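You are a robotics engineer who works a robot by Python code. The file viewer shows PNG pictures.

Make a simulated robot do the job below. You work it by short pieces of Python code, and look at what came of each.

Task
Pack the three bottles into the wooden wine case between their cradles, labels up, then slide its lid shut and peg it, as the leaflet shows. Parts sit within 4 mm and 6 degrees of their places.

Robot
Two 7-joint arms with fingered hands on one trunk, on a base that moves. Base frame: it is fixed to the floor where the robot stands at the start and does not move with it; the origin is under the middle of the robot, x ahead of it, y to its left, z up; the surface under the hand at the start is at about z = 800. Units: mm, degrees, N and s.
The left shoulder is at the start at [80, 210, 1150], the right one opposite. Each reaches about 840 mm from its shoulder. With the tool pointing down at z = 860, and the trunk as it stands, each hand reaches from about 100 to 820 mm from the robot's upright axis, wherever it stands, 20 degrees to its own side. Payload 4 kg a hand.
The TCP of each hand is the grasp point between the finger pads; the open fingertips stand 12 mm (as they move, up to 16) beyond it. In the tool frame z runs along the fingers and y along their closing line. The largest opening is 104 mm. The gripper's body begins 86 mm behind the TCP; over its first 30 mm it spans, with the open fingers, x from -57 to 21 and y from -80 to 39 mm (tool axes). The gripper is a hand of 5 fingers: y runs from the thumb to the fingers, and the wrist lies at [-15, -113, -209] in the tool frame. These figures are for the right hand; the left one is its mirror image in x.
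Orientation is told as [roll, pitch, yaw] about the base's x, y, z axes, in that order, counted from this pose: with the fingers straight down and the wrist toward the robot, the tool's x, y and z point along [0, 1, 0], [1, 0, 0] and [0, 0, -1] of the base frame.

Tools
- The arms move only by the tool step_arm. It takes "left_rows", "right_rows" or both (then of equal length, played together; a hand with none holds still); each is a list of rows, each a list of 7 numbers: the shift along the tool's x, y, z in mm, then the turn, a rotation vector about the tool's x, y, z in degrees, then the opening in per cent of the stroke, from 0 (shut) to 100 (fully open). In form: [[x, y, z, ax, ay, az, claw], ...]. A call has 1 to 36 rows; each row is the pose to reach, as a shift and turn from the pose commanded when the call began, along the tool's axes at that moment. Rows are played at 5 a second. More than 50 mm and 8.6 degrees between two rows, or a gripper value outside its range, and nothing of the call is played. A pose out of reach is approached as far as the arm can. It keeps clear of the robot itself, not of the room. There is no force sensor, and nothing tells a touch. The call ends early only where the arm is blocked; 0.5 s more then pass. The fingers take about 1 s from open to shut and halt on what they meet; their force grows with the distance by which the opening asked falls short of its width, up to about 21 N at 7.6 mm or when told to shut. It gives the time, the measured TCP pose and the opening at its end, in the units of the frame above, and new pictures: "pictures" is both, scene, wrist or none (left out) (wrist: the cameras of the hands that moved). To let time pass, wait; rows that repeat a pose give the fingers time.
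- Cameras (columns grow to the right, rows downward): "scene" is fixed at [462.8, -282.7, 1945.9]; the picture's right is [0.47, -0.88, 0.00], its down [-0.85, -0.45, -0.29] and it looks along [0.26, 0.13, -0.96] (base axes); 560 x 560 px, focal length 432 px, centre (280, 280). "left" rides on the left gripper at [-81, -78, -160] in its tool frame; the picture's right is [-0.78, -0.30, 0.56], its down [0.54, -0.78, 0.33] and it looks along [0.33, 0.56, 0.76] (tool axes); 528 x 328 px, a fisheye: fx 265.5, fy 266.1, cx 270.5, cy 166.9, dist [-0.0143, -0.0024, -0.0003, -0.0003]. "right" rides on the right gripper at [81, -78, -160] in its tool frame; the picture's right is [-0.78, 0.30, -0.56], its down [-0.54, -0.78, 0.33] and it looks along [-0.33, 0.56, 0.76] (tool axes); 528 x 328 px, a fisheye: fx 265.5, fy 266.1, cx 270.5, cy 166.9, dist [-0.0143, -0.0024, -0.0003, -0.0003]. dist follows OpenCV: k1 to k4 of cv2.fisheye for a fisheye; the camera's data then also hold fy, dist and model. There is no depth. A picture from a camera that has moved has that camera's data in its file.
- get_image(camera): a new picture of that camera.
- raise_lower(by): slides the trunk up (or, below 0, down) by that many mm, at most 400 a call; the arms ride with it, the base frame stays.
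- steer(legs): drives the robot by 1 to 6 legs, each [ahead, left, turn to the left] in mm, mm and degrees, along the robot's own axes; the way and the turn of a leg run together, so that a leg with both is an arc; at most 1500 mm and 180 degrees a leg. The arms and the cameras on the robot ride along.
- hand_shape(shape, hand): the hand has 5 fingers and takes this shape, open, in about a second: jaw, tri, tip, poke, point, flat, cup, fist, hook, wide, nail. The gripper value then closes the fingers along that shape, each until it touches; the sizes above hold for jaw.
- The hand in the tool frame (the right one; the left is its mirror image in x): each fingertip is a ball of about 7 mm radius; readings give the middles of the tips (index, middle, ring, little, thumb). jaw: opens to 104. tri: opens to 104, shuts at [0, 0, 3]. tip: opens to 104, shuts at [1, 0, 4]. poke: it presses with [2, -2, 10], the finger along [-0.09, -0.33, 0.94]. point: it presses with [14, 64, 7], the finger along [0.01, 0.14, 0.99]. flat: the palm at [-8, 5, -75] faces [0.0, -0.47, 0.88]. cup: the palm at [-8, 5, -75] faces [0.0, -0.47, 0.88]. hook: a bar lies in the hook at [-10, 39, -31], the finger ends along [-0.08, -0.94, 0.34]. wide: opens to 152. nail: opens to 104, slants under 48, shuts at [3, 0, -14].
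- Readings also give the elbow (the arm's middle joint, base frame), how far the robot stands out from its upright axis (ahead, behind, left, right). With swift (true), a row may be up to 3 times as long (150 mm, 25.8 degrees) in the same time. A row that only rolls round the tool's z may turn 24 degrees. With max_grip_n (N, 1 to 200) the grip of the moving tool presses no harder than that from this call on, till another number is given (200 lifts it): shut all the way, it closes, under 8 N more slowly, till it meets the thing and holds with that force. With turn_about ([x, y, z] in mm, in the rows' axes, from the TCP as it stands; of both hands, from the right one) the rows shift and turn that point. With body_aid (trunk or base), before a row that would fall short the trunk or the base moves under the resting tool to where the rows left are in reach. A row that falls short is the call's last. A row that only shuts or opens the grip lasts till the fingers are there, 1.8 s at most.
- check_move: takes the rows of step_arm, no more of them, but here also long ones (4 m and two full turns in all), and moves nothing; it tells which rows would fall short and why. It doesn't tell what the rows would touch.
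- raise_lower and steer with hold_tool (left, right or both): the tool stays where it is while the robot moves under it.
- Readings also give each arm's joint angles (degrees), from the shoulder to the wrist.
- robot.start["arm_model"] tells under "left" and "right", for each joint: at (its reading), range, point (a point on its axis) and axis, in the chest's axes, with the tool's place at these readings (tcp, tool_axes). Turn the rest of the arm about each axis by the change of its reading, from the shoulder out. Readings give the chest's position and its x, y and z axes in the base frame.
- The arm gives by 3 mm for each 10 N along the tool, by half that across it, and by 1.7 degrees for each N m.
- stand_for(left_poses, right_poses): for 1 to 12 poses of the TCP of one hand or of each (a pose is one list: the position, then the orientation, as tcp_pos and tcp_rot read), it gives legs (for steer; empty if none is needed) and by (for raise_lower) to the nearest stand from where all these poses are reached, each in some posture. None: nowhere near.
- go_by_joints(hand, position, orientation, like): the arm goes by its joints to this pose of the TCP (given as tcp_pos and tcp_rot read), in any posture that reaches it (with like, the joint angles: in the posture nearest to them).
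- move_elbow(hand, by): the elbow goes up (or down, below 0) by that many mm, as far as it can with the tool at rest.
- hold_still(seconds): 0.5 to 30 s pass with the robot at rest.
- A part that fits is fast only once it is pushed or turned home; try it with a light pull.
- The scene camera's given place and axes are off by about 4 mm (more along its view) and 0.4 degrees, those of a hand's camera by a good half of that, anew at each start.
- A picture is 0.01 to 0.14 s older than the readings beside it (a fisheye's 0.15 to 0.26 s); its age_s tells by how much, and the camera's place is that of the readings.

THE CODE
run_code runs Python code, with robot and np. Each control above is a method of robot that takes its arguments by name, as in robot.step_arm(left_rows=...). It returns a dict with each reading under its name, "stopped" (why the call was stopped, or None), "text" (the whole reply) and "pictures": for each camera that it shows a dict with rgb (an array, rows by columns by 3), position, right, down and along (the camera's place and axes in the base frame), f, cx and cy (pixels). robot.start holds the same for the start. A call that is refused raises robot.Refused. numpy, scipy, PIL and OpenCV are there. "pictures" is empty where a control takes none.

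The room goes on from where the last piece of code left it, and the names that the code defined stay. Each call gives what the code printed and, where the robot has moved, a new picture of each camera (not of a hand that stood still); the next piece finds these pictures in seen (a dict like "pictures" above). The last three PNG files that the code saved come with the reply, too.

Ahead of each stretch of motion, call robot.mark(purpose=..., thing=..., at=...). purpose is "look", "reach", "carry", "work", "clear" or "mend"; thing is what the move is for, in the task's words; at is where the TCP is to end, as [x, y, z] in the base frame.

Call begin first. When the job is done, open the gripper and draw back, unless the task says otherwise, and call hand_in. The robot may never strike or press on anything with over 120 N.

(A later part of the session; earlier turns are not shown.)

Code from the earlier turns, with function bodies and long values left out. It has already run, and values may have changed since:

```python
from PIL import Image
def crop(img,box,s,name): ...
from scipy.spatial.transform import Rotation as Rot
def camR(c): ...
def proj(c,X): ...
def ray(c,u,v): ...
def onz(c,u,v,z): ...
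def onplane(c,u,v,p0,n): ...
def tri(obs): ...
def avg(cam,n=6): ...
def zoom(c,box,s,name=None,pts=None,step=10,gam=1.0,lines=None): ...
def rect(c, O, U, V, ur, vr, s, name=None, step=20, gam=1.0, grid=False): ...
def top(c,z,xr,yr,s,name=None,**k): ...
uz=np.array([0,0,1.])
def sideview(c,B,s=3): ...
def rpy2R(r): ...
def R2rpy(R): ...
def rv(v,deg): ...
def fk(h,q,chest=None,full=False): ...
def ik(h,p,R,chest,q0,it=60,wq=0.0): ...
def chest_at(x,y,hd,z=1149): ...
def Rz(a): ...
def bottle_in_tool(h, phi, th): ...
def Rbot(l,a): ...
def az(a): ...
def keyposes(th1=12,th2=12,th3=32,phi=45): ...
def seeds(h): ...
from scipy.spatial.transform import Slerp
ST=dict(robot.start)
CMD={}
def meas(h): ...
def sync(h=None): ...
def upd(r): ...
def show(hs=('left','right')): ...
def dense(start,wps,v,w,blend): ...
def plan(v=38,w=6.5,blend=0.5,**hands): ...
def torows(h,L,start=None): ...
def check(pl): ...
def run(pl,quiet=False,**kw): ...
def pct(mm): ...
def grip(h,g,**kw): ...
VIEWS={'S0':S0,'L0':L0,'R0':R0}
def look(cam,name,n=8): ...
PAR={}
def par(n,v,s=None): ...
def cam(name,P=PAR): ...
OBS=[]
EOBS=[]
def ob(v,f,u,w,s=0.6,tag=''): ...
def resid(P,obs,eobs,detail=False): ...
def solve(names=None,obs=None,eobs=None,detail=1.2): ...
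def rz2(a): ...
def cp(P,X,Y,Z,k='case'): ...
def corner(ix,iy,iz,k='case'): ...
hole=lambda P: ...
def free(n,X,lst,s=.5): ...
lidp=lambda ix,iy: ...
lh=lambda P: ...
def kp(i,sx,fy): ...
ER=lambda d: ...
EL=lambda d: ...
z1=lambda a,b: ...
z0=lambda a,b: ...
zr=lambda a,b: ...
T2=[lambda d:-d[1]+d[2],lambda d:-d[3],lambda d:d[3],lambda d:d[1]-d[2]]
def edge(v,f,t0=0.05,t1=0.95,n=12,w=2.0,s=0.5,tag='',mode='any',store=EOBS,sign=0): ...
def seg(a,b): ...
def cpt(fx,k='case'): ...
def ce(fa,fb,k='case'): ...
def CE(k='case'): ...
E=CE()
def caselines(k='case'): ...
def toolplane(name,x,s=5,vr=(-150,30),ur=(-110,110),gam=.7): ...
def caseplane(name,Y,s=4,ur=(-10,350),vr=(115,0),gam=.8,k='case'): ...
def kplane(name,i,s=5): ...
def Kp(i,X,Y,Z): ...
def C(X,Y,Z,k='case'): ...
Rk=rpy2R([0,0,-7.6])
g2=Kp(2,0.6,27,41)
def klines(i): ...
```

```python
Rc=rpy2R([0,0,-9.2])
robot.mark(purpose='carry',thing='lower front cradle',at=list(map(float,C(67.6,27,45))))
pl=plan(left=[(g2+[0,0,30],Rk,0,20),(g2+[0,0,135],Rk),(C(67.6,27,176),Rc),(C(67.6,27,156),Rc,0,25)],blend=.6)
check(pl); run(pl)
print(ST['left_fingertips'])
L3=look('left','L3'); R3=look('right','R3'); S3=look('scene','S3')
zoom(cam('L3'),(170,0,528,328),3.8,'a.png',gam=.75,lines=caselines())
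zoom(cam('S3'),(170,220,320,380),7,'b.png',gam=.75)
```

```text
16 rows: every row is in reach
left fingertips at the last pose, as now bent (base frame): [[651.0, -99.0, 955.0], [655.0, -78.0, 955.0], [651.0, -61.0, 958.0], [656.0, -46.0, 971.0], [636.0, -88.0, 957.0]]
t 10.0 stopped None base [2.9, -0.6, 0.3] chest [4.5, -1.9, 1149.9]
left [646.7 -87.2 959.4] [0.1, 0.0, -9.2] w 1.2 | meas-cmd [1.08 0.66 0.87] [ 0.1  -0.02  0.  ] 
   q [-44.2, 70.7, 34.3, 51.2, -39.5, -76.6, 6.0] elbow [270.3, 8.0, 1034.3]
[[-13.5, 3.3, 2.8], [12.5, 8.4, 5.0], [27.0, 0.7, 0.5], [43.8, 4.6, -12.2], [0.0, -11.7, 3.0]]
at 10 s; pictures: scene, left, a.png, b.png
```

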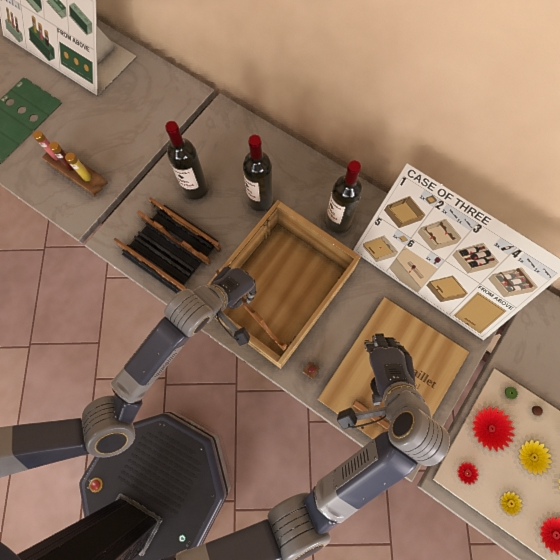

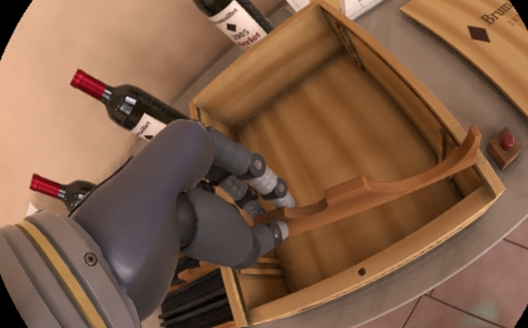

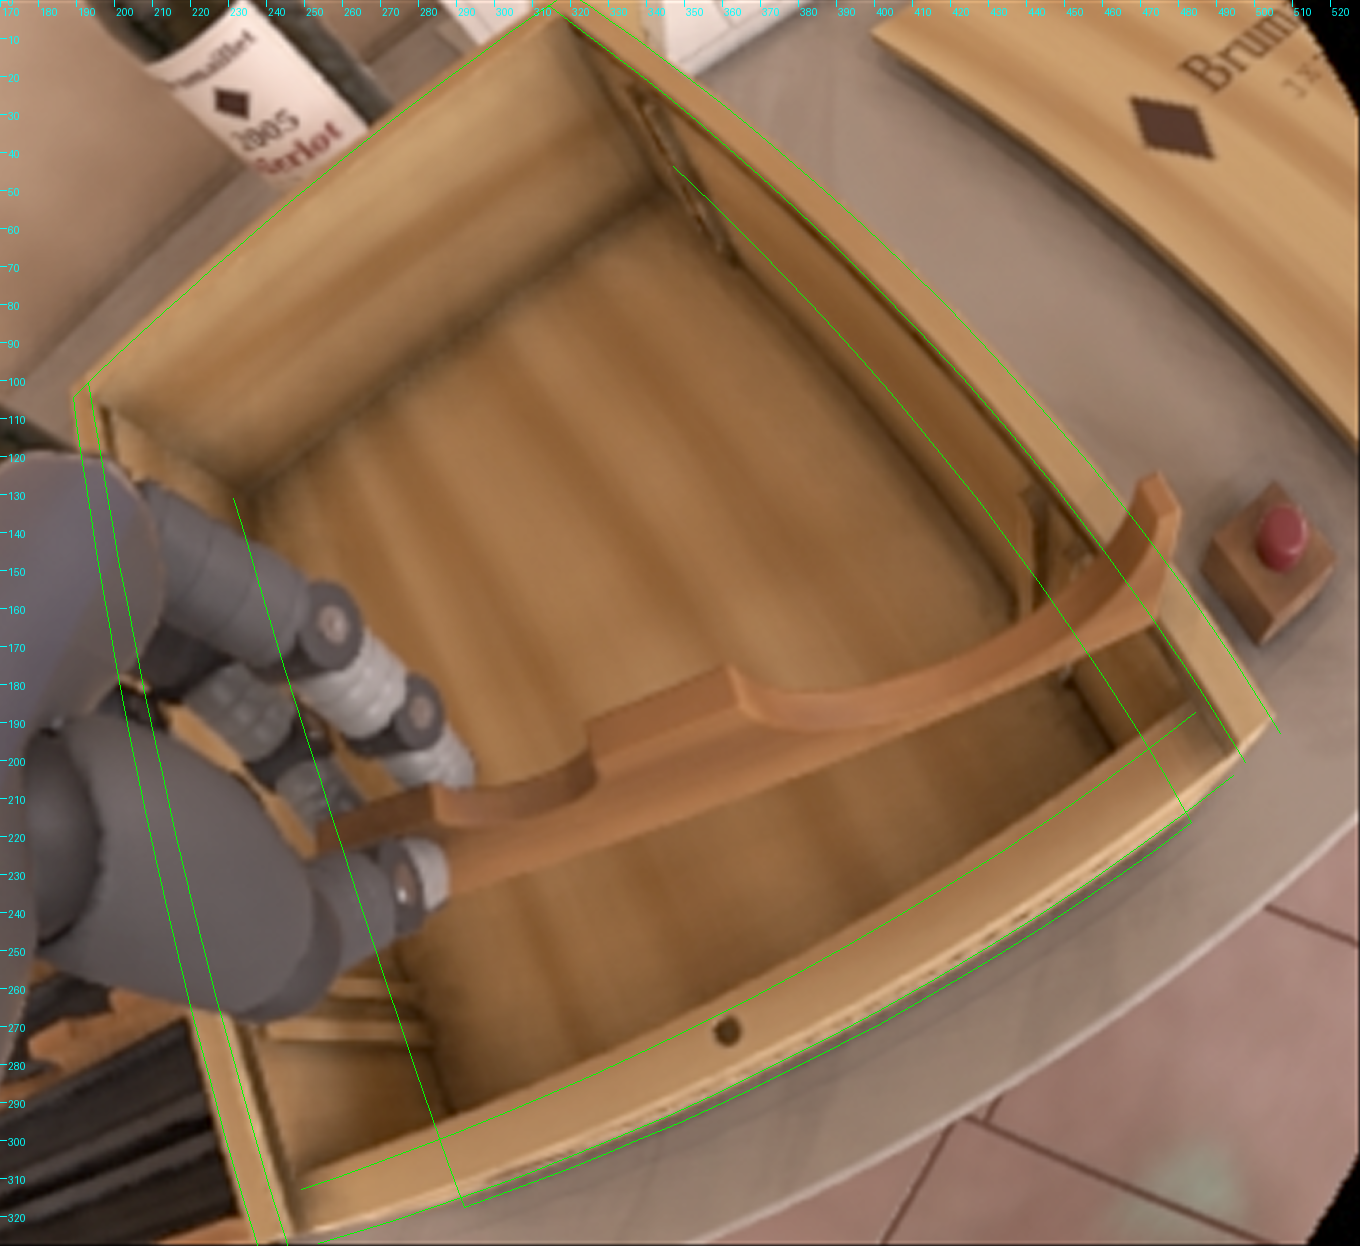

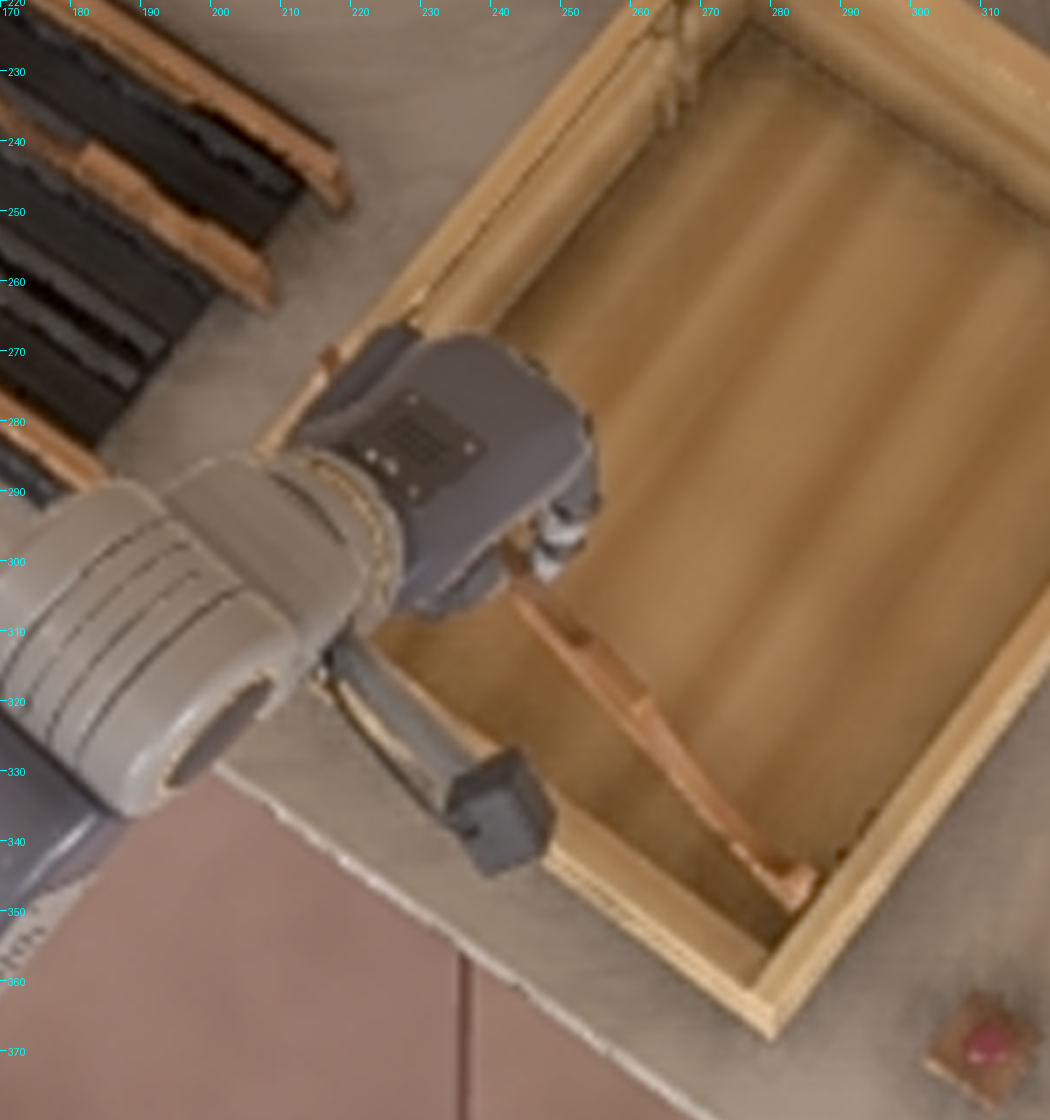

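```python
zoom(cam('L3'),(240,110,520,290),5.5,'a.png',gam=.7)
zoom(cam('R3'),(0,0,300,170),4.5,'b.png',gam=.8)
```

```text
at 10 s; pictures: a.png, b.png
```

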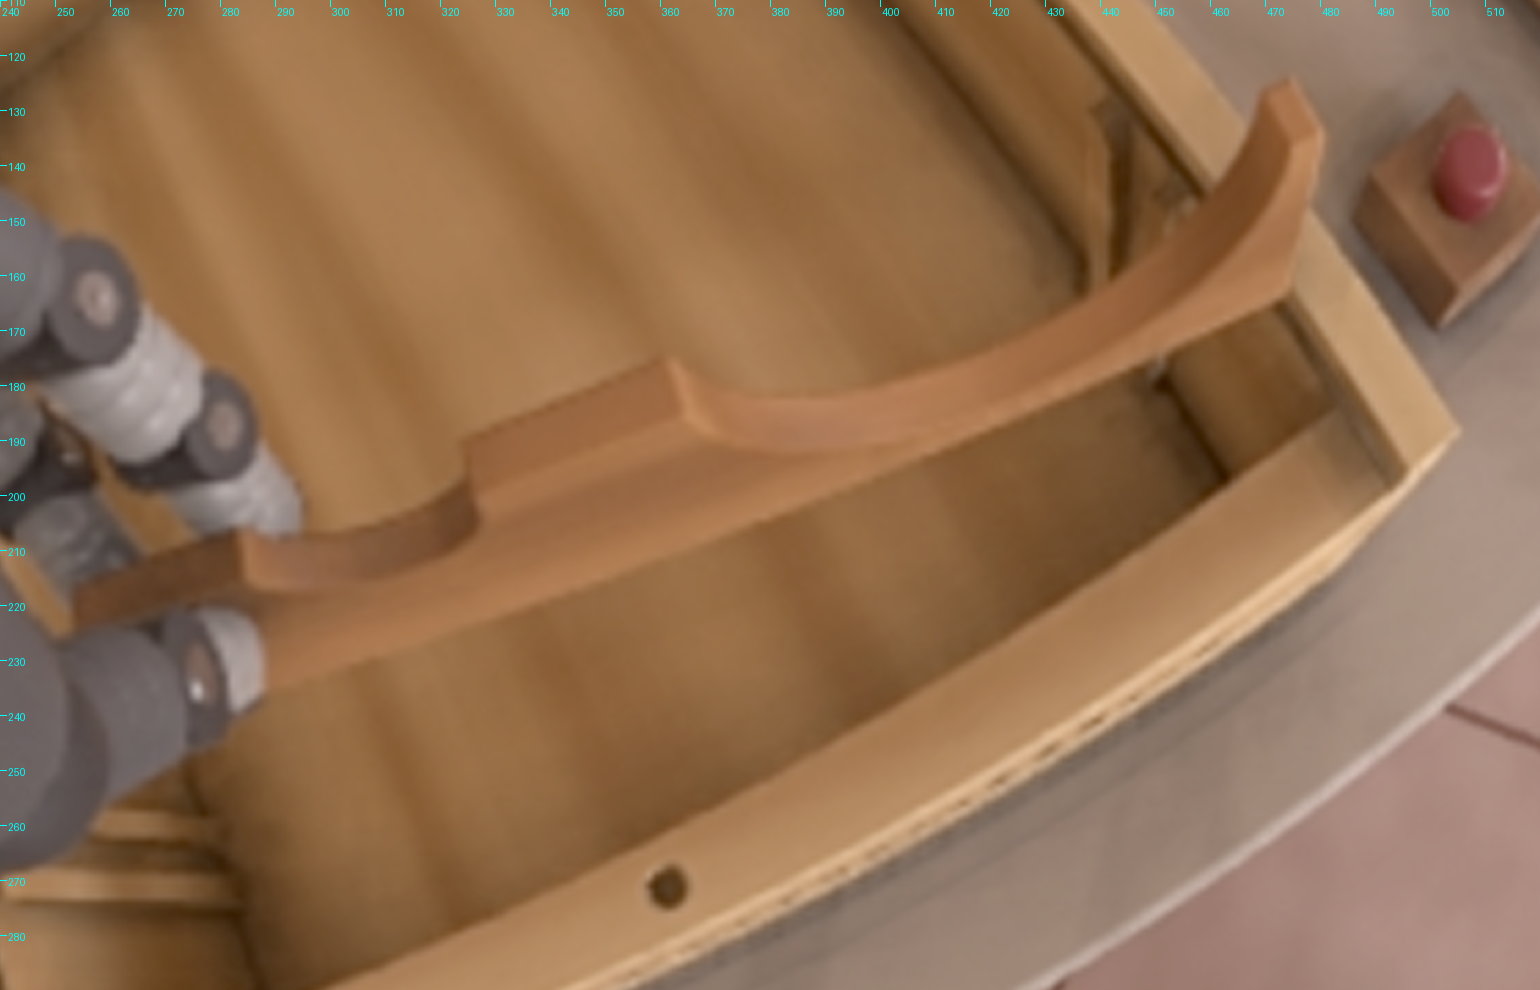

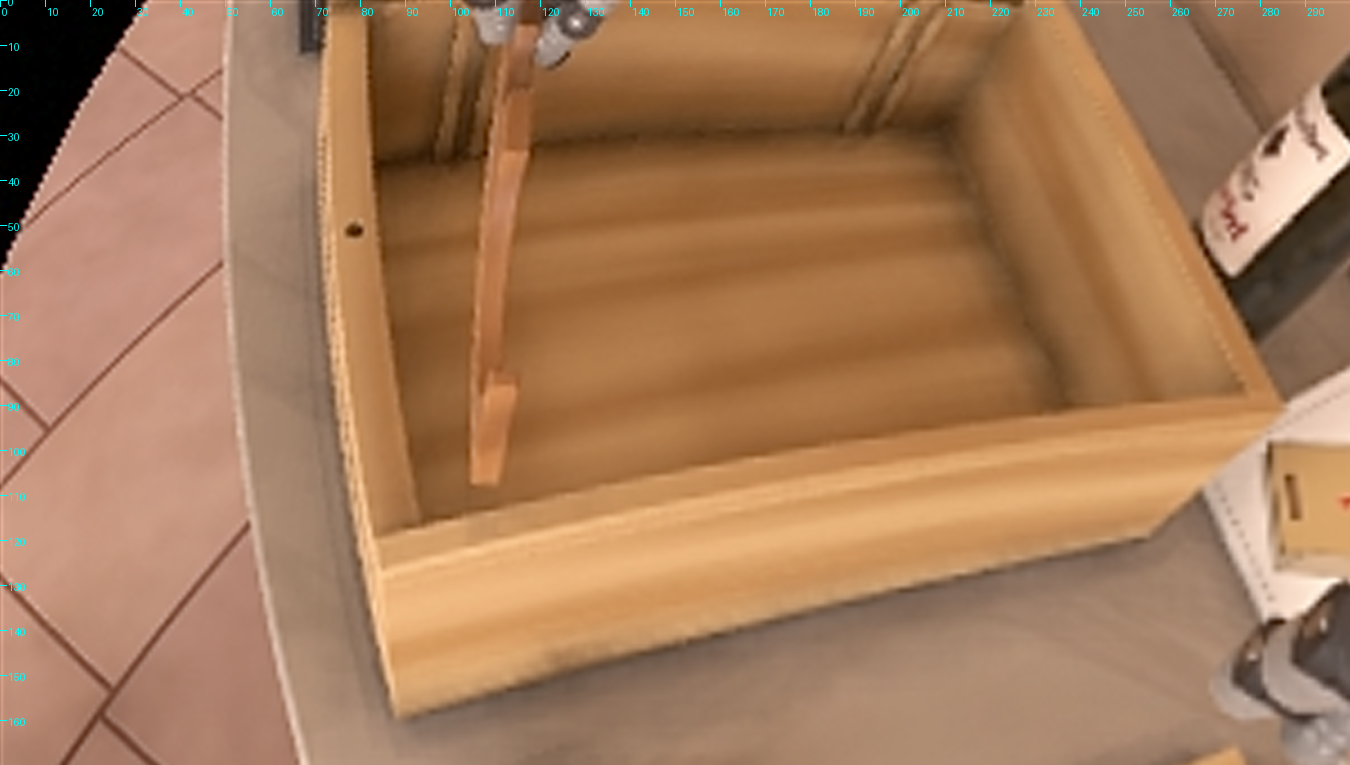

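```python
par('kh',44,2)
def hp(n,sx,fy,z):
    def f(P):
        q=P[n]; return q[:3]+Rot.from_euler('xyz',q[3:],degrees=True).as_matrix()@np.array([sx*P['kdim'][4],fy(P['kdim']),-z*P['kh'][0]])
    return f
par('h3',list(C(67,0,163))+[0,0,-18])
z=lambda a,b:(240+a/5.5,110+b/5.5)
for sx,f,zz,a in [(1,ER,0,(1294,73)),(-1,ER,0,(1325,131)),(-1,ER,1,(1286,294)),(1,T2[0],0,(670,355)),(-1,T2[0],0,(687,412)),(1,T2[1],0,(464,441)),(1,T2[2],0,(240,529)),(-1,T2[2],0,(246,582)),(1,T2[3],0,(72,594))]:
    ob('L3',hp('h3',sx,f,zz),*z(*a),.6,'h3')
z=lambda a,b:(a/4.5,b/4.5)
for sx,f,zz,a in [(-1,ER,1,(471,485)),(1,ER,1,(499,485)),(1,ER,0,(517,386)),(-1,ER,0,(486,385)),(1,T2[0],0,(529,152)),(-1,T2[0],0,(502,151))]:
    ob('R3',hp('h3',sx,f,zz),*z(*a),.6,'h3')
ob('S3',hp('h3',1,EL,0),170+331/7,220+347/7,.7,'h3L')
ob('L3',hole,240+668/5.5,110+887/5.5,.3,'hole'); ob('R3',hole,354/4.5,231/4.5,.3,'hole')
ob('L3',corner(0,-1,1),240+1461/5.5,110+431/5.5,.6,'FR')
ob('L3',lambda P:P['peg'],240+1472/5.5,110+165/5.5,.8,'peg'); ob('L3',lambda P:P['dia3'],170+232/3.8,103/3.8,.5,'dia3')
ob('L3',lidp(1,1),170+870/3.8,33/3.8,.7,'lidBL')
for e,t0,t1,m in [('topB',.1,.9,'sat'),('topR',.25,.8,'sat'),('inF',.2,.9,'lum'),('botF',.2,.9,'sat')]: edge('L3',E[e],t0,t1,mode=m,tag=e,w=2.5)
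for e,t0,t1,m in [('topB',.3,.95,'sat'),('botR',.05,.95,'sat'),('inF',.2,.95,'lum'),('inR',.2,.7,'lum')]: edge('R3',E[e],t0,t1,mode=m,tag=e,w=2.5)
solve(['h3','v_L3','v_R3'],[o for o in OBS if o[0][1:]=='3'],[o for o in EOBS if o[0][1:]=='3'],detail=False)
edge('L3',seg(hp('h3',-1,ER,1),hp('h3',-1,EL,1)),.03,.6,tag='h3bot',w=2)
SD=solve(detail=False)
resid(PAR,[o for o in OBS if o[0][1:]=='3'],[o for o in EOBS if o[0][1:]=='3'],.8)
for n in ['m_left','m_right','m_scene','zt','case','cdim','kdim','kh','h3','v_L3','v_R3','ldim','peg']: print(n,PAR[n],SD[n])
def incase(X,k='case'): return rz2(PAR[k][2]).T@(np.array(X)-C(0,0,0,k))
for f in (ER,EL): print(incase(hp('h3',0,f,0)(PAR)),incase(hp('h3',0,f,1)(PAR)))
```

```text
no edge L3 botF
rms 1.001097091505929
rms 0.5425178151950009
L3 h3 [-0.85  0.19]
L3 hole [0.22 0.98]
L3 FR [0.47 0.96]
L3 topB edge mean -0.23 sd 0.24 n 12
L3 topR edge mean -0.13 sd 0.09 n 12
L3 inF edge mean 1.90 sd 1.49 n 5
R3 topB edge mean 0.06 sd 0.11 n 12
R3 botR edge mean -0.02 sd 0.07 n 12
R3 inF edge mean -0.39 sd 0.07 n 12
R3 inR edge mean -0.06 sd 0.11 n 12
L3 h3bot edge mean 0.09 sd 0.19 n 12
m_left [ 2.09  1.47  0.25 -0.16  0.07  0.07] [1.44 1.42 1.65 0.13 0.12 0.13]
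m_right [ 2.6   1.53  2.8   0.1  -0.13  0.01] [1.43 1.4  1.7  0.12 0.12 0.12]
m_scene [ 0.12 -0.23 -5.35 -0.01 -0.03 -0.03] [3.11 3.08 2.82 0.16 0.16 0.14]
zt [802.52] [1.79]
case [ 574.72 -105.     -9.05] [1.4  1.32 0.13]
cdim [341.8  133.13 107.5   94.8   15.27  10.15] [1.02 0.35 0.9  0.99 0.33 0.38]
kdim [121.97  79.55  37.45  15.24   3.76] [0.47 0.48 0.41 0.19 0.1 ]
kh [45.61] [0.87]
h3 [ 632.9  -114.92  965.      0.26    2.21  -19.98] [1.4  1.33 1.78 0.39 0.48 0.22]
v_L3 [-0.78  0.29 -0.63  0.03  0.05 -0.01] [0.56 0.58 0.56 0.09 0.09 0.08]
v_R3 [0.3  0.16 0.53 0.06 0.01 0.01] [0.55 0.55 0.58 0.09 0.09 0.08]
ldim [327.95 128.63  14.91   8.07] [1.69 0.74 1.68 0.94]
peg [ 586.39 -307.83  834.7 ] [1.58 1.55 2.7 ]
[  35.87 -120.4   161.91] [  34.18 -119.86  116.34]
[ 82.18 119.11 163.04] [ 80.49 119.65 117.46]
at 10 s; pictures: none, as the robot has not moved
```

```python
EOBS[:]=[o for o in EOBS if not(o[0]=='L3' and o[5]=='inF')]
edge('L3',E['inF'],.2,.9,mode='lum',tag='inF',w=4.5)
SD=solve(detail=False)
resid(PAR,[o for o in OBS if o[0][1:]=='3'],[o for o in EOBS if o[0][1:]=='3'],.8)
for n in ['m_left','m_right','m_scene','zt','case','cdim','kdim','kh','h3','v_L3','v_R3','ldim','peg']: print(n,PAR[n],SD[n])
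def opose(n): q=PAR[n]; return q[:3].copy(),Rot.from_euler('xyz',q[3:],degrees=True).as_matrix()
def toolfor(h,now,des,ref=None):
    p,R=(ref or CMD[h])[:2]; Q=des[1]@now[1].T
    return des[0]+Q@(p-now[0]),Q@R
Rcase=lambda k='case': rz2(PAR[k][2])
tp,tR=toolfor('left',opose('h3'),(C(67,0,107.5+4+45.5),Rcase()))
print(tp,R2rpy(tR))
pl=plan(left=[(tp,tR,0)],v=15,w=4)
run(pl)
print(ST['left_fingertips'])
L4=look('left','L4'); R4=look('right','R4'); S4=look('scene','S4')
zoom(cam('L4'),(240,60,520,290),5,'a.png',gam=.7)
zoom(cam('R4'),(60,0,180,130),8,'b.png',gam=.8)
zoom(cam('S4'),(190,260,310,370),8,'c.png',gam=.75)
```

```text
rms 0.437890489508215
L3 h3 [-0.87  0.13]
L3 topB edge mean -0.06 sd 0.23 n 12
L3 topR edge mean -0.07 sd 0.07 n 12
R3 topB edge mean 0.05 sd 0.11 n 12
R3 botR edge mean -0.00 sd 0.07 n 12
R3 inF edge mean -0.04 sd 0.11 n 12
R3 inR edge mean -0.05 sd 0.11 n 12
L3 h3bot edge mean 0.03 sd 0.22 n 12
L3 inF edge mean 0.05 sd 0.20 n 12
m_left [ 2.38  1.57 -0.26 -0.22  0.03 -0.  ] [1.44 1.42 1.65 0.12 0.12 0.13]
m_right [ 2.69  1.43  3.17  0.11 -0.09 -0.03] [1.42 1.4  1.7  0.12 0.12 0.12]
m_scene [ 0.78 -0.18 -5.69  0.   -0.06 -0.09] [3.11 3.08 2.82 0.16 0.16 0.14]
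zt [802.57] [1.79]
case [ 574.8  -105.17   -9.  ] [1.4  1.32 0.13]
cdim [342.07 133.26 107.28  94.41  16.09  10.27] [1.02 0.35 0.9  0.99 0.33 0.38]
kdim [122.19  79.7   37.48  15.27   3.78] [0.46 0.48 0.41 0.19 0.1 ]
kh [45.6] [0.87]
h3 [ 632.31 -114.78  964.92    0.25    2.35  -19.84] [1.4  1.32 1.78 0.38 0.48 0.22]
v_L3 [-1.15  0.3  -0.52  0.03  0.04 -0.  ] [0.56 0.58 0.56 0.09 0.09 0.08]
v_R3 [ 0.13  0.25  0.35  0.05 -0.01 -0.  ] [0.55 0.55 0.58 0.09 0.09 0.08]
ldim [328.14 128.69  14.5    8.07] [1.69 0.74 1.68 0.94]
peg [ 586.47 -307.9   834.64] [1.58 1.55 2.69]
[649.24 -86.77 953.2 ] [-0.68 -2.26  1.66]
t 11.5 stopped None base [2.9, -0.6, 0.3] chest [4.5, -1.9, 1149.9]
left [650.5 -86.  954.4] [-0.5, -2.3, 1.8] w 2.3 | meas-cmd [1.26 0.77 1.2 ] [ 0.18 -0.04  0.15] 
   q [-45.6, 69.4, 32.4, 50.6, -45.9, -75.4, 20.0] elbow [265.6, 7.2, 1031.4]
[[-5.7, 6.7, 4.6], [12.5, 5.9, 3.6], [27.0, 0.7, 0.5], [43.8, 4.6, -12.2], [-0.8, -10.9, 1.2]]
at 12 s; pictures: scene, left, a.png, b.png, c.png
```

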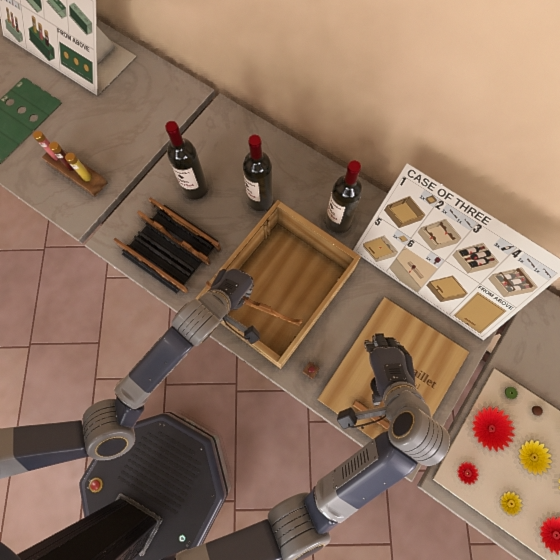

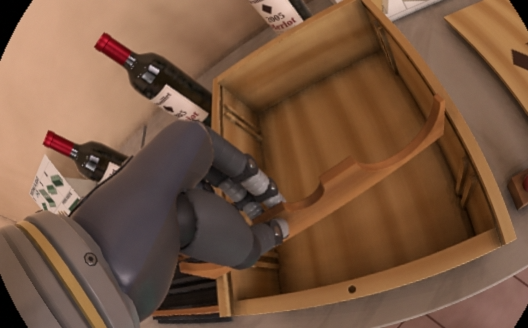

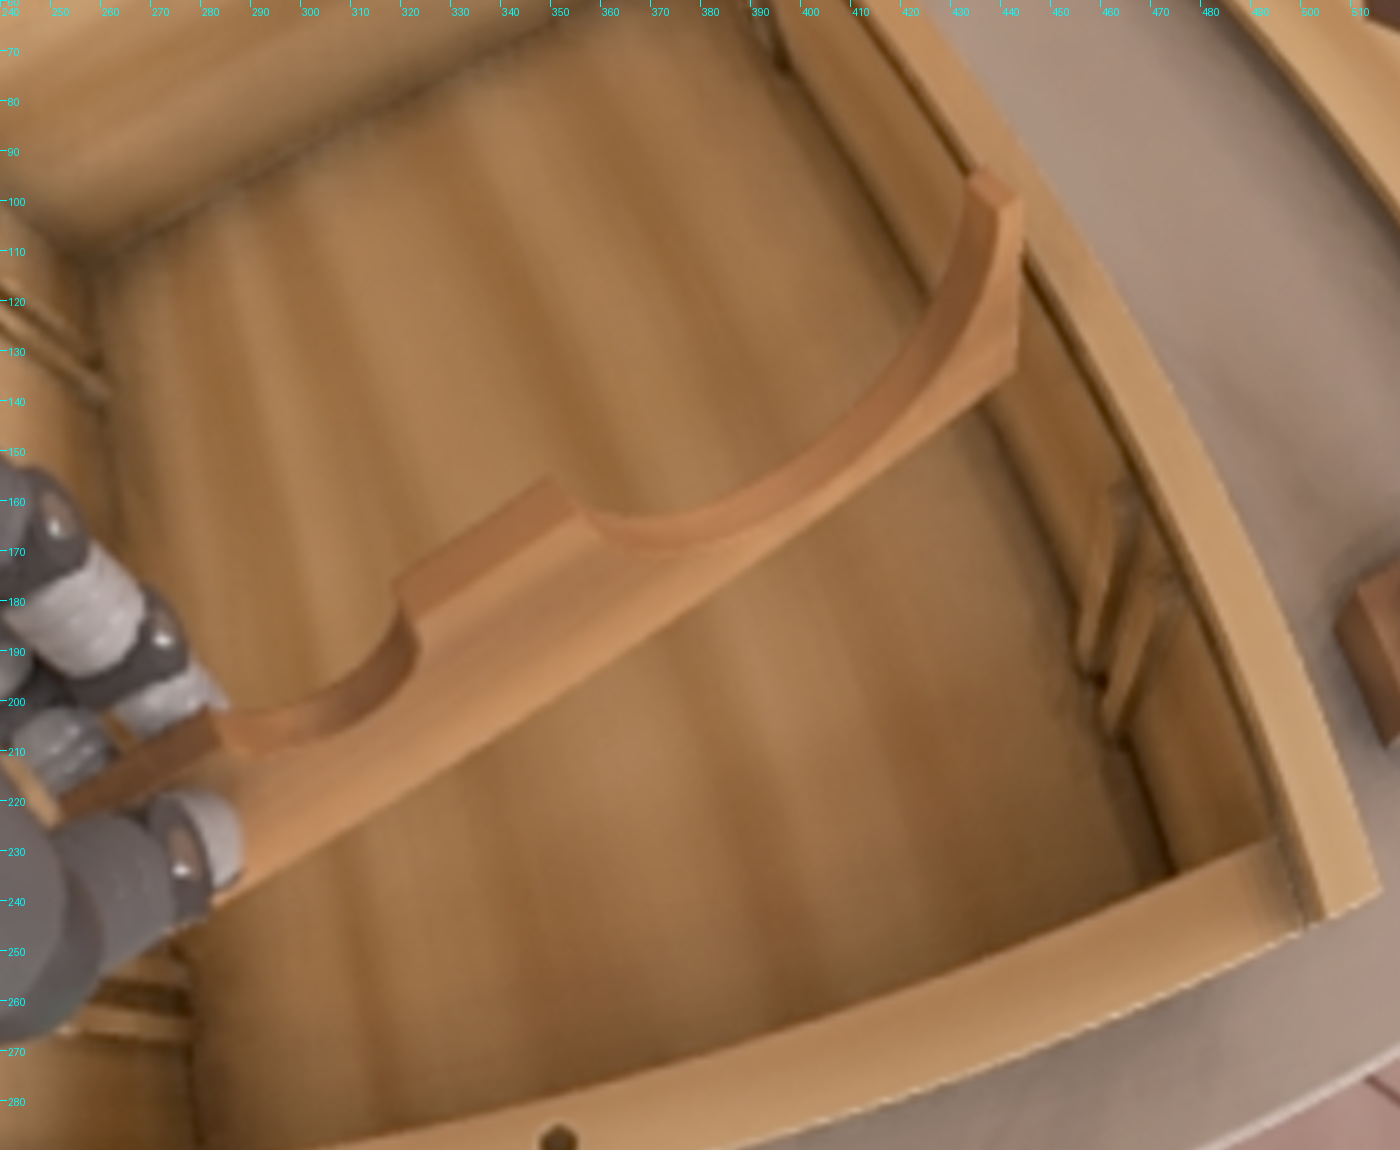

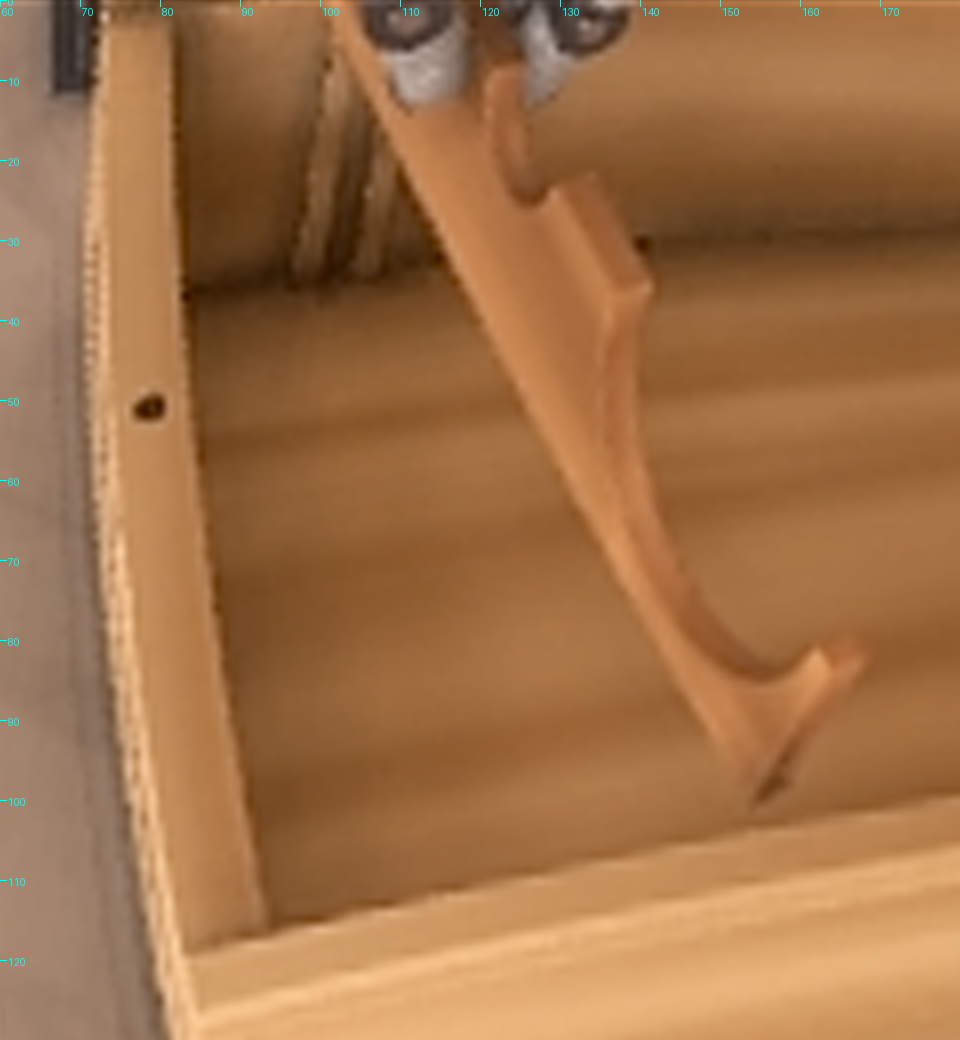

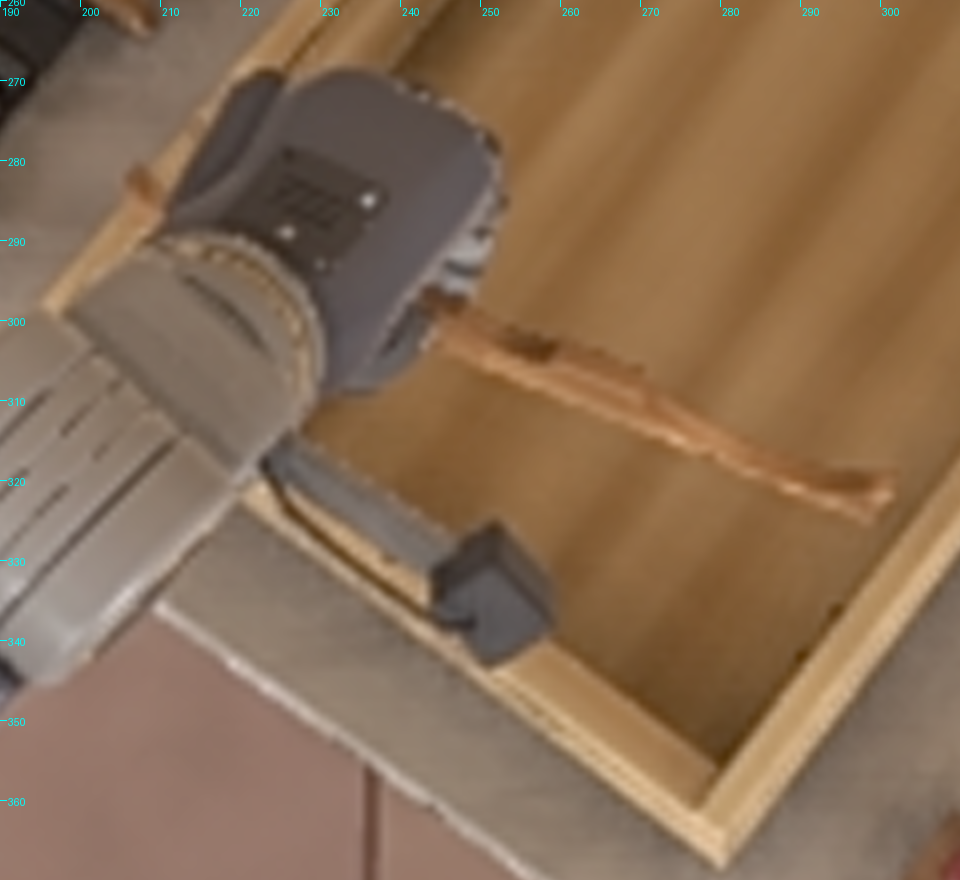

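```python
robot.mark(purpose='mend',thing='lower front cradle',at=list(map(float,CMD['left'][0])))
grip('left',0,max_grip_n=8,quiet=True); print(ST['time'],ST['left_width'],ST['left_fingertips'])
for i in range(3):
    upd(robot.hold_still(seconds=0.5)); print(ST['time'],ST['left_width'],ST['left_fingertips'])
```

```text
12.2 3.5 [[-5.8, 7.5, 3.6], [10.3, 5.9, 2.5], [27.0, 0.7, 0.5], [43.8, 4.6, -12.2], [-0.8, -10.9, 1.2]]
12.7 3.8 [[-5.8, 7.5, 3.6], [11.5, 5.9, 4.2], [27.0, 0.7, 0.5], [43.8, 4.6, -12.2], [-1.6, -12.0, 3.0]]
13.2 3.8 [[-5.8, 7.5, 3.6], [11.5, 5.9, 4.2], [27.0, 0.7, 0.5], [43.8, 4.6, -12.2], [-1.6, -12.0, 3.0]]
13.7 3.8 [[-5.8, 7.5, 3.6], [11.5, 5.9, 4.2], [27.0, 0.7, 0.5], [43.8, 4.6, -12.2], [-1.6, -12.0, 3.0]]
at 14 s; pictures: scene
```

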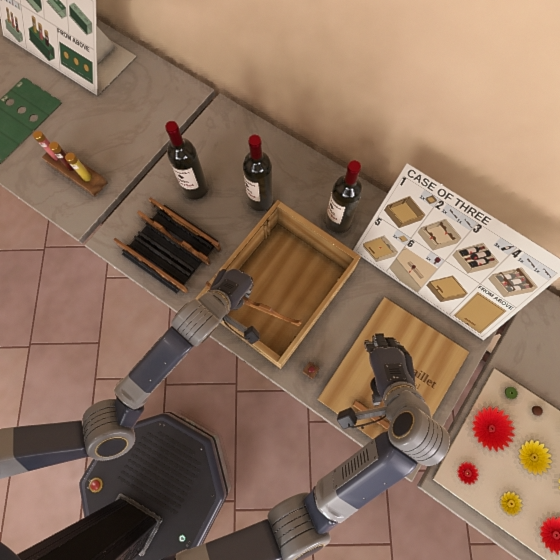

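```python
L5=look('left','L5'); R5=look('right','R5'); S5=look('scene','S5')
zoom(cam('L5'),(170,60,520,300),4.4,'a.png',gam=.7)
zoom(cam('R5'),(60,0,180,130),8,'b.png',gam=.8)
zoom(cam('S5'),(190,260,310,370),8,'c.png',gam=.75)
```

```text
at 14 s; pictures: a.png, b.png, c.png
```

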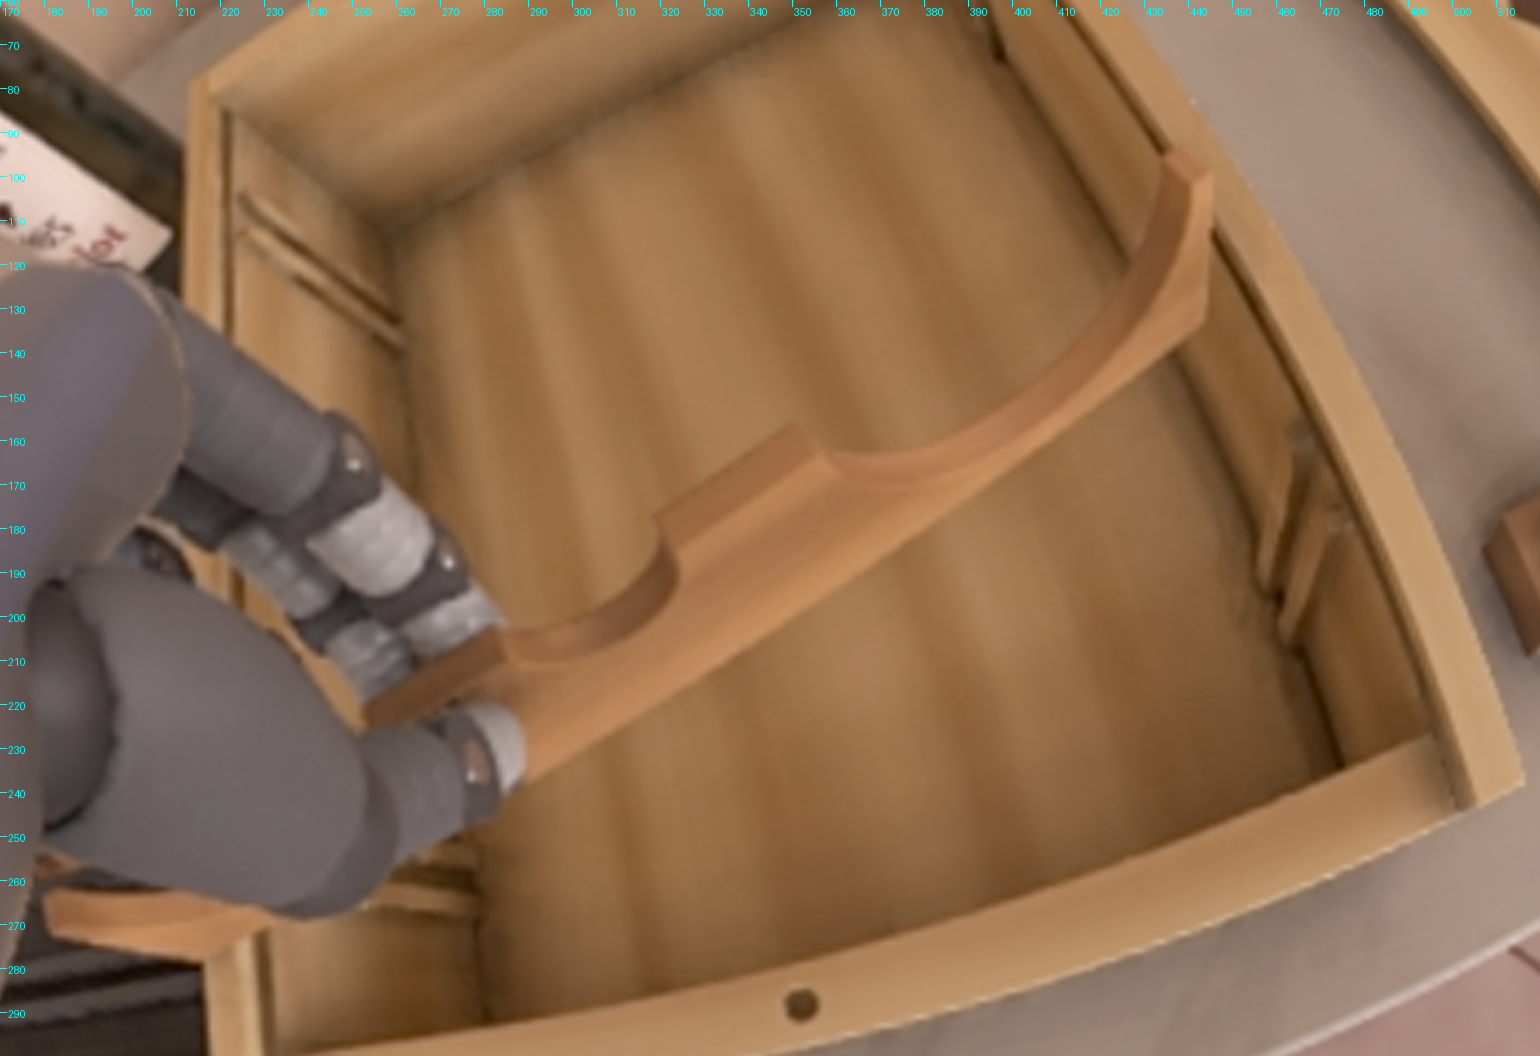

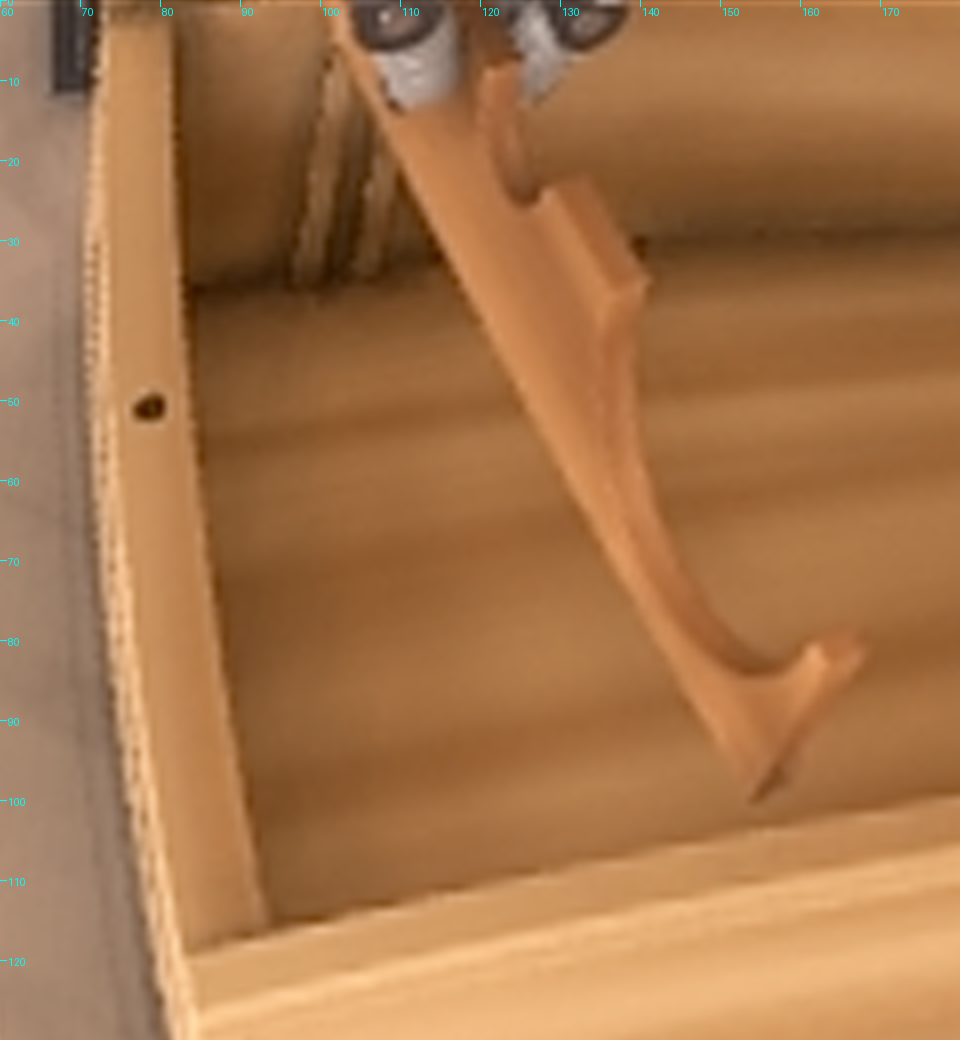

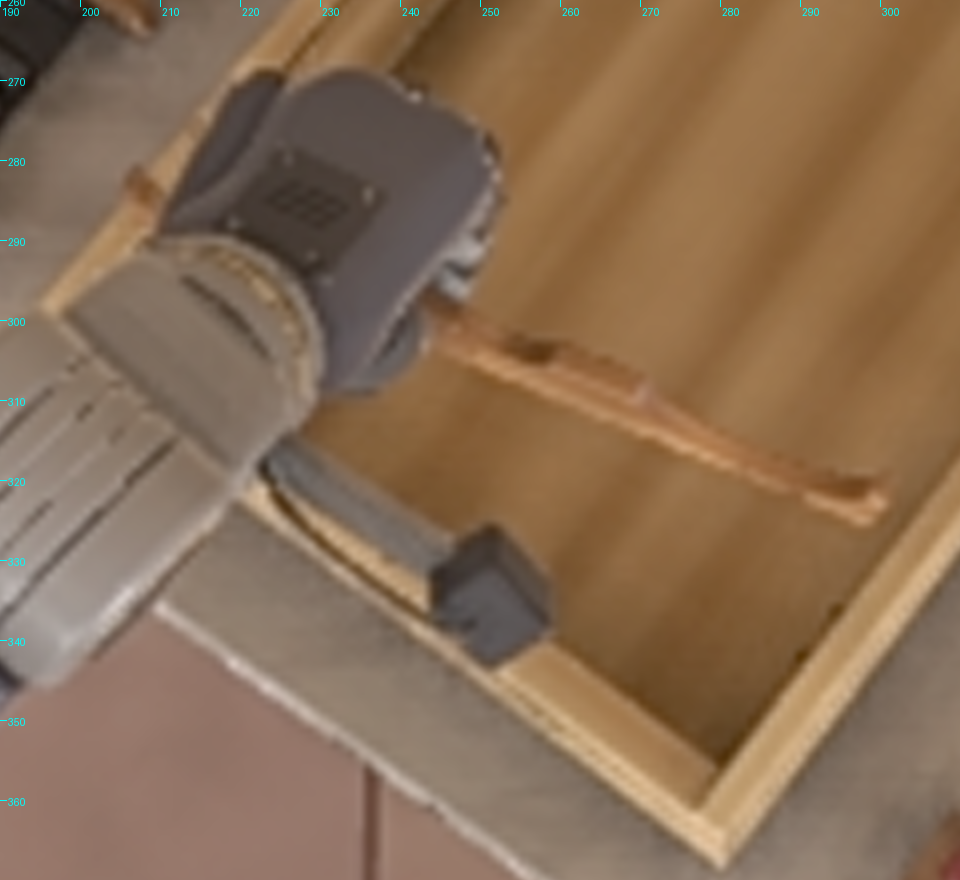

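```python
def sub(tagv): return [o for o in OBS if o[0] in tagv],[o for o in EOBS if o[0] in tagv]
def caseedges(v,lst,w=(4.5,2.0),k='case',extra=[]):
    EE=CE(k)
    for ww in w:
        EOBS[:]=[o for o in EOBS if not(o[0]==v and o[5] in EE)]
        for e,t0,t1,m in lst: edge(v,EE[e],t0,t1,mode=m,tag=e,w=ww)
        solve(['v_'+v]+extra,*sub([v]),detail=False if ww!=w[-1] else 1.0)
    print(v,PAR['v_'+v])
ob('L5',hole,170+801/4.4,60+1005/4.4,.3,'hole'); ob('R5',hole,60+150/8,408/8,.3,'hole'); ob('L5',corner(0,-1,1),170+1523/4.4,60+783/4.4,.6,'FR')
caseedges('L5',[('topB',.1,.8,'sat'),('topR',.05,.35,'sat'),('topR',.5,.8,'sat'),('inF',.2,.9,'lum'),('topF',.3,.95,'sat')])
caseedges('R5',[('topB',.3,.95,'sat'),('botR',.05,.95,'sat'),('inF',.2,.95,'lum'),('inR',.1,.7,'lum')])
par('h5',list(C(75,0,157))+[0,8,4])
z=lambda a,b:(170+a/4.4,60+b/4.4)
for sx,f,zz,a in [(1,ER,0,(1184,142)),(-1,ER,0,(1214,178)),(-1,ER,1,(1204,321)),(1,T2[0],0,(795,422)),(-1,T2[0],0,(820,452)),(1,T2[1],0,(654,517)),(1,T2[2],0,(498,624)),(1,T2[3],0,(360,708)),(1,EL,0,(42,896)),(-1,EL,0,(50,932)),(-1,EL,1,(205,963))]:
    ob('L5',hp('h5',sx,f,zz),*z(*a),.6,'h5')
z=lambda a,b:(60+a/8,b/8)
for sx,f,zz,a in [(-1,ER,1,(748,802)),(1,ER,0,(868,652)),(1,T2[0],0,(650,283)),(-1,T2[0],0,(610,291)),(1,T2[1],0,(589,174))]:
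    ob('R5',hp('h5',sx,f,zz),*z(*a),.7,'h5')
solve(['h5'],*sub(['L5','R5']),detail=False)
edge('L5',seg(hp('h5',-1,ER,1),hp('h5',-1,EL,1)),.03,.6,tag='hbot',w=2); edge('R5',seg(hp('h5',-1,ER,1),hp('h5',-1,EL,1)),.05,.6,tag='hbot',w=2)
SD=solve(['h5','v_L5','v_R5'],*sub(['L5','R5']),detail=.8); print(PAR['h5'],SD['h5'])
for f in (ER,EL): print(incase(hp('h5',0,f,0)(PAR)),incase(hp('h5',0,f,1)(PAR)))
tp,tR=toolfor('left',opose('h5'),(C(67,0,107.5+4+45.5),Rcase()))
print(tp,R2rpy(tR))
```

```text
rms 0.2877185075941496
L5 topB edge mean -0.11 sd 0.12 n 12
L5 topR edge mean 0.21 sd 0.09 n 12
L5 topR edge mean -0.06 sd 0.09 n 12
L5 inF edge mean -0.00 sd 0.12 n 12
L5 topF edge mean -0.03 sd 0.08 n 12
rms 0.2803237024160356
L5 [ 0.43 -0.16 -1.01  0.01  0.02  0.03]
rms 0.14833369810257252
R5 topB edge mean 0.09 sd 0.09 n 12
R5 botR edge mean 0.04 sd 0.06 n 12
R5 inF edge mean -0.02 sd 0.09 n 12
R5 inR edge mean 0.05 sd 0.09 n 12
rms 0.14561603755810046
R5 [ 0.06  0.23  0.26  0.03 -0.03  0.02]
rms 0.38230192986084005
L5 h5 [-0.24 -1.21]
L5 h5 [-1.24 -0.35]
L5 h5 [-0.42 -0.88]
L5 topB edge mean -0.10 sd 0.12 n 12
L5 topR edge mean 0.22 sd 0.09 n 12
L5 topR edge mean -0.06 sd 0.09 n 12
L5 inF edge mean -0.01 sd 0.12 n 12
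L5 topF edge mean -0.04 sd 0.08 n 12
R5 topB edge mean 0.09 sd 0.09 n 12
R5 botR edge mean 0.04 sd 0.06 n 12
R5 inF edge mean 0.01 sd 0.09 n 12
R5 inR edge mean 0.04 sd 0.09 n 12
L5 hbot edge mean 0.09 sd 0.04 n 12
R5 hbot edge mean 0.02 sd 0.08 n 12
rms 0.3729741117954011
[ 649.3  -114.96  956.75    4.96   -0.01    6.22] [0.27 0.26 0.42 0.2  0.34 0.15]
[ 107.08 -115.48  143.62] [ 106.05 -111.67   98.19]
[ 43.16 119.44 164.75] [ 42.13 123.25 119.32]
[648.25 -88.83 953.61] [ -5.63  -2.63 -13.35]
at 14 s; pictures: none, as the robot has not moved
```

```python
robot.mark(purpose='carry',thing='lower front cradle',at=list(map(float,C(67.6,27,45))))
mid=Slerp([0,1],Rot.from_matrix([CMD['left'][1],tR]))(0.5).as_matrix()
run(plan(left=[((tp+CMD['left'][0])/2+[0,0,5],mid,0),(tp,tR,0)],v=15,w=4))
print(ST['left_fingertips'])
def carry_pose(n_old,v_old,n_new,h='left'):
    p0,R0_=VIEWS[v_old]['tool']; p1,R1_=meas(h); o=opose(n_old); Q=R1_@R0_.T
    par(n_new,np.r_[p1+Q@(o[0]-p0),Rot.from_matrix(Q@o[1]).as_euler('xyz',degrees=True)])
def hlines(n):
    return [(hp(n,s,ER,z)(PAR),hp(n,s,EL,z)(PAR)) for s,z in((1,0),(-1,0),(-1,1))]+[(hp(n,-1,f,0)(PAR),hp(n,-1,f,1)(PAR)) for f in(ER,EL)]
L6=look('left','L6'); R6=look('right','R6'); S6=look('scene','S6')
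carry_pose('h5','L5','h6')
zoom(cam('L6'),(170,60,520,300),4.4,'a.png',gam=.7,pts=[hp('h6',s,f,z)(PAR) for s,z in((1,0),(-1,0),(-1,1)) for f in (ER,EL)]+[hp('h6',1,f,0)(PAR) for f in T2])
zoom(cam('R6'),(60,0,180,130),8,'b.png',gam=.8)
zoom(cam('S6'),(190,260,310,370),8,'c.png',gam=.75)
```

```text
t 15.4 stopped None base [2.9, -0.6, 0.3] chest [4.5, -1.8, 1149.9]
left [648.8 -89.8 955.2] [-5.6, -2.8, -13.4] w 3.8 | meas-cmd [ 0.55 -0.97  1.59] [-0.01 -0.17 -0.05] 
   q [-43.7, 67.6, 36.8, 56.3, -30.7, -74.0, -0.5] elbow [267.5, 13.9, 1021.0]
[[-5.8, 7.5, 3.6], [10.1, 7.1, 4.2], [27.0, 0.7, 0.5], [43.8, 4.6, -12.2], [0.4, -12.0, 3.1]]
at 15 s; pictures: scene, left, a.png, b.png, c.png
```

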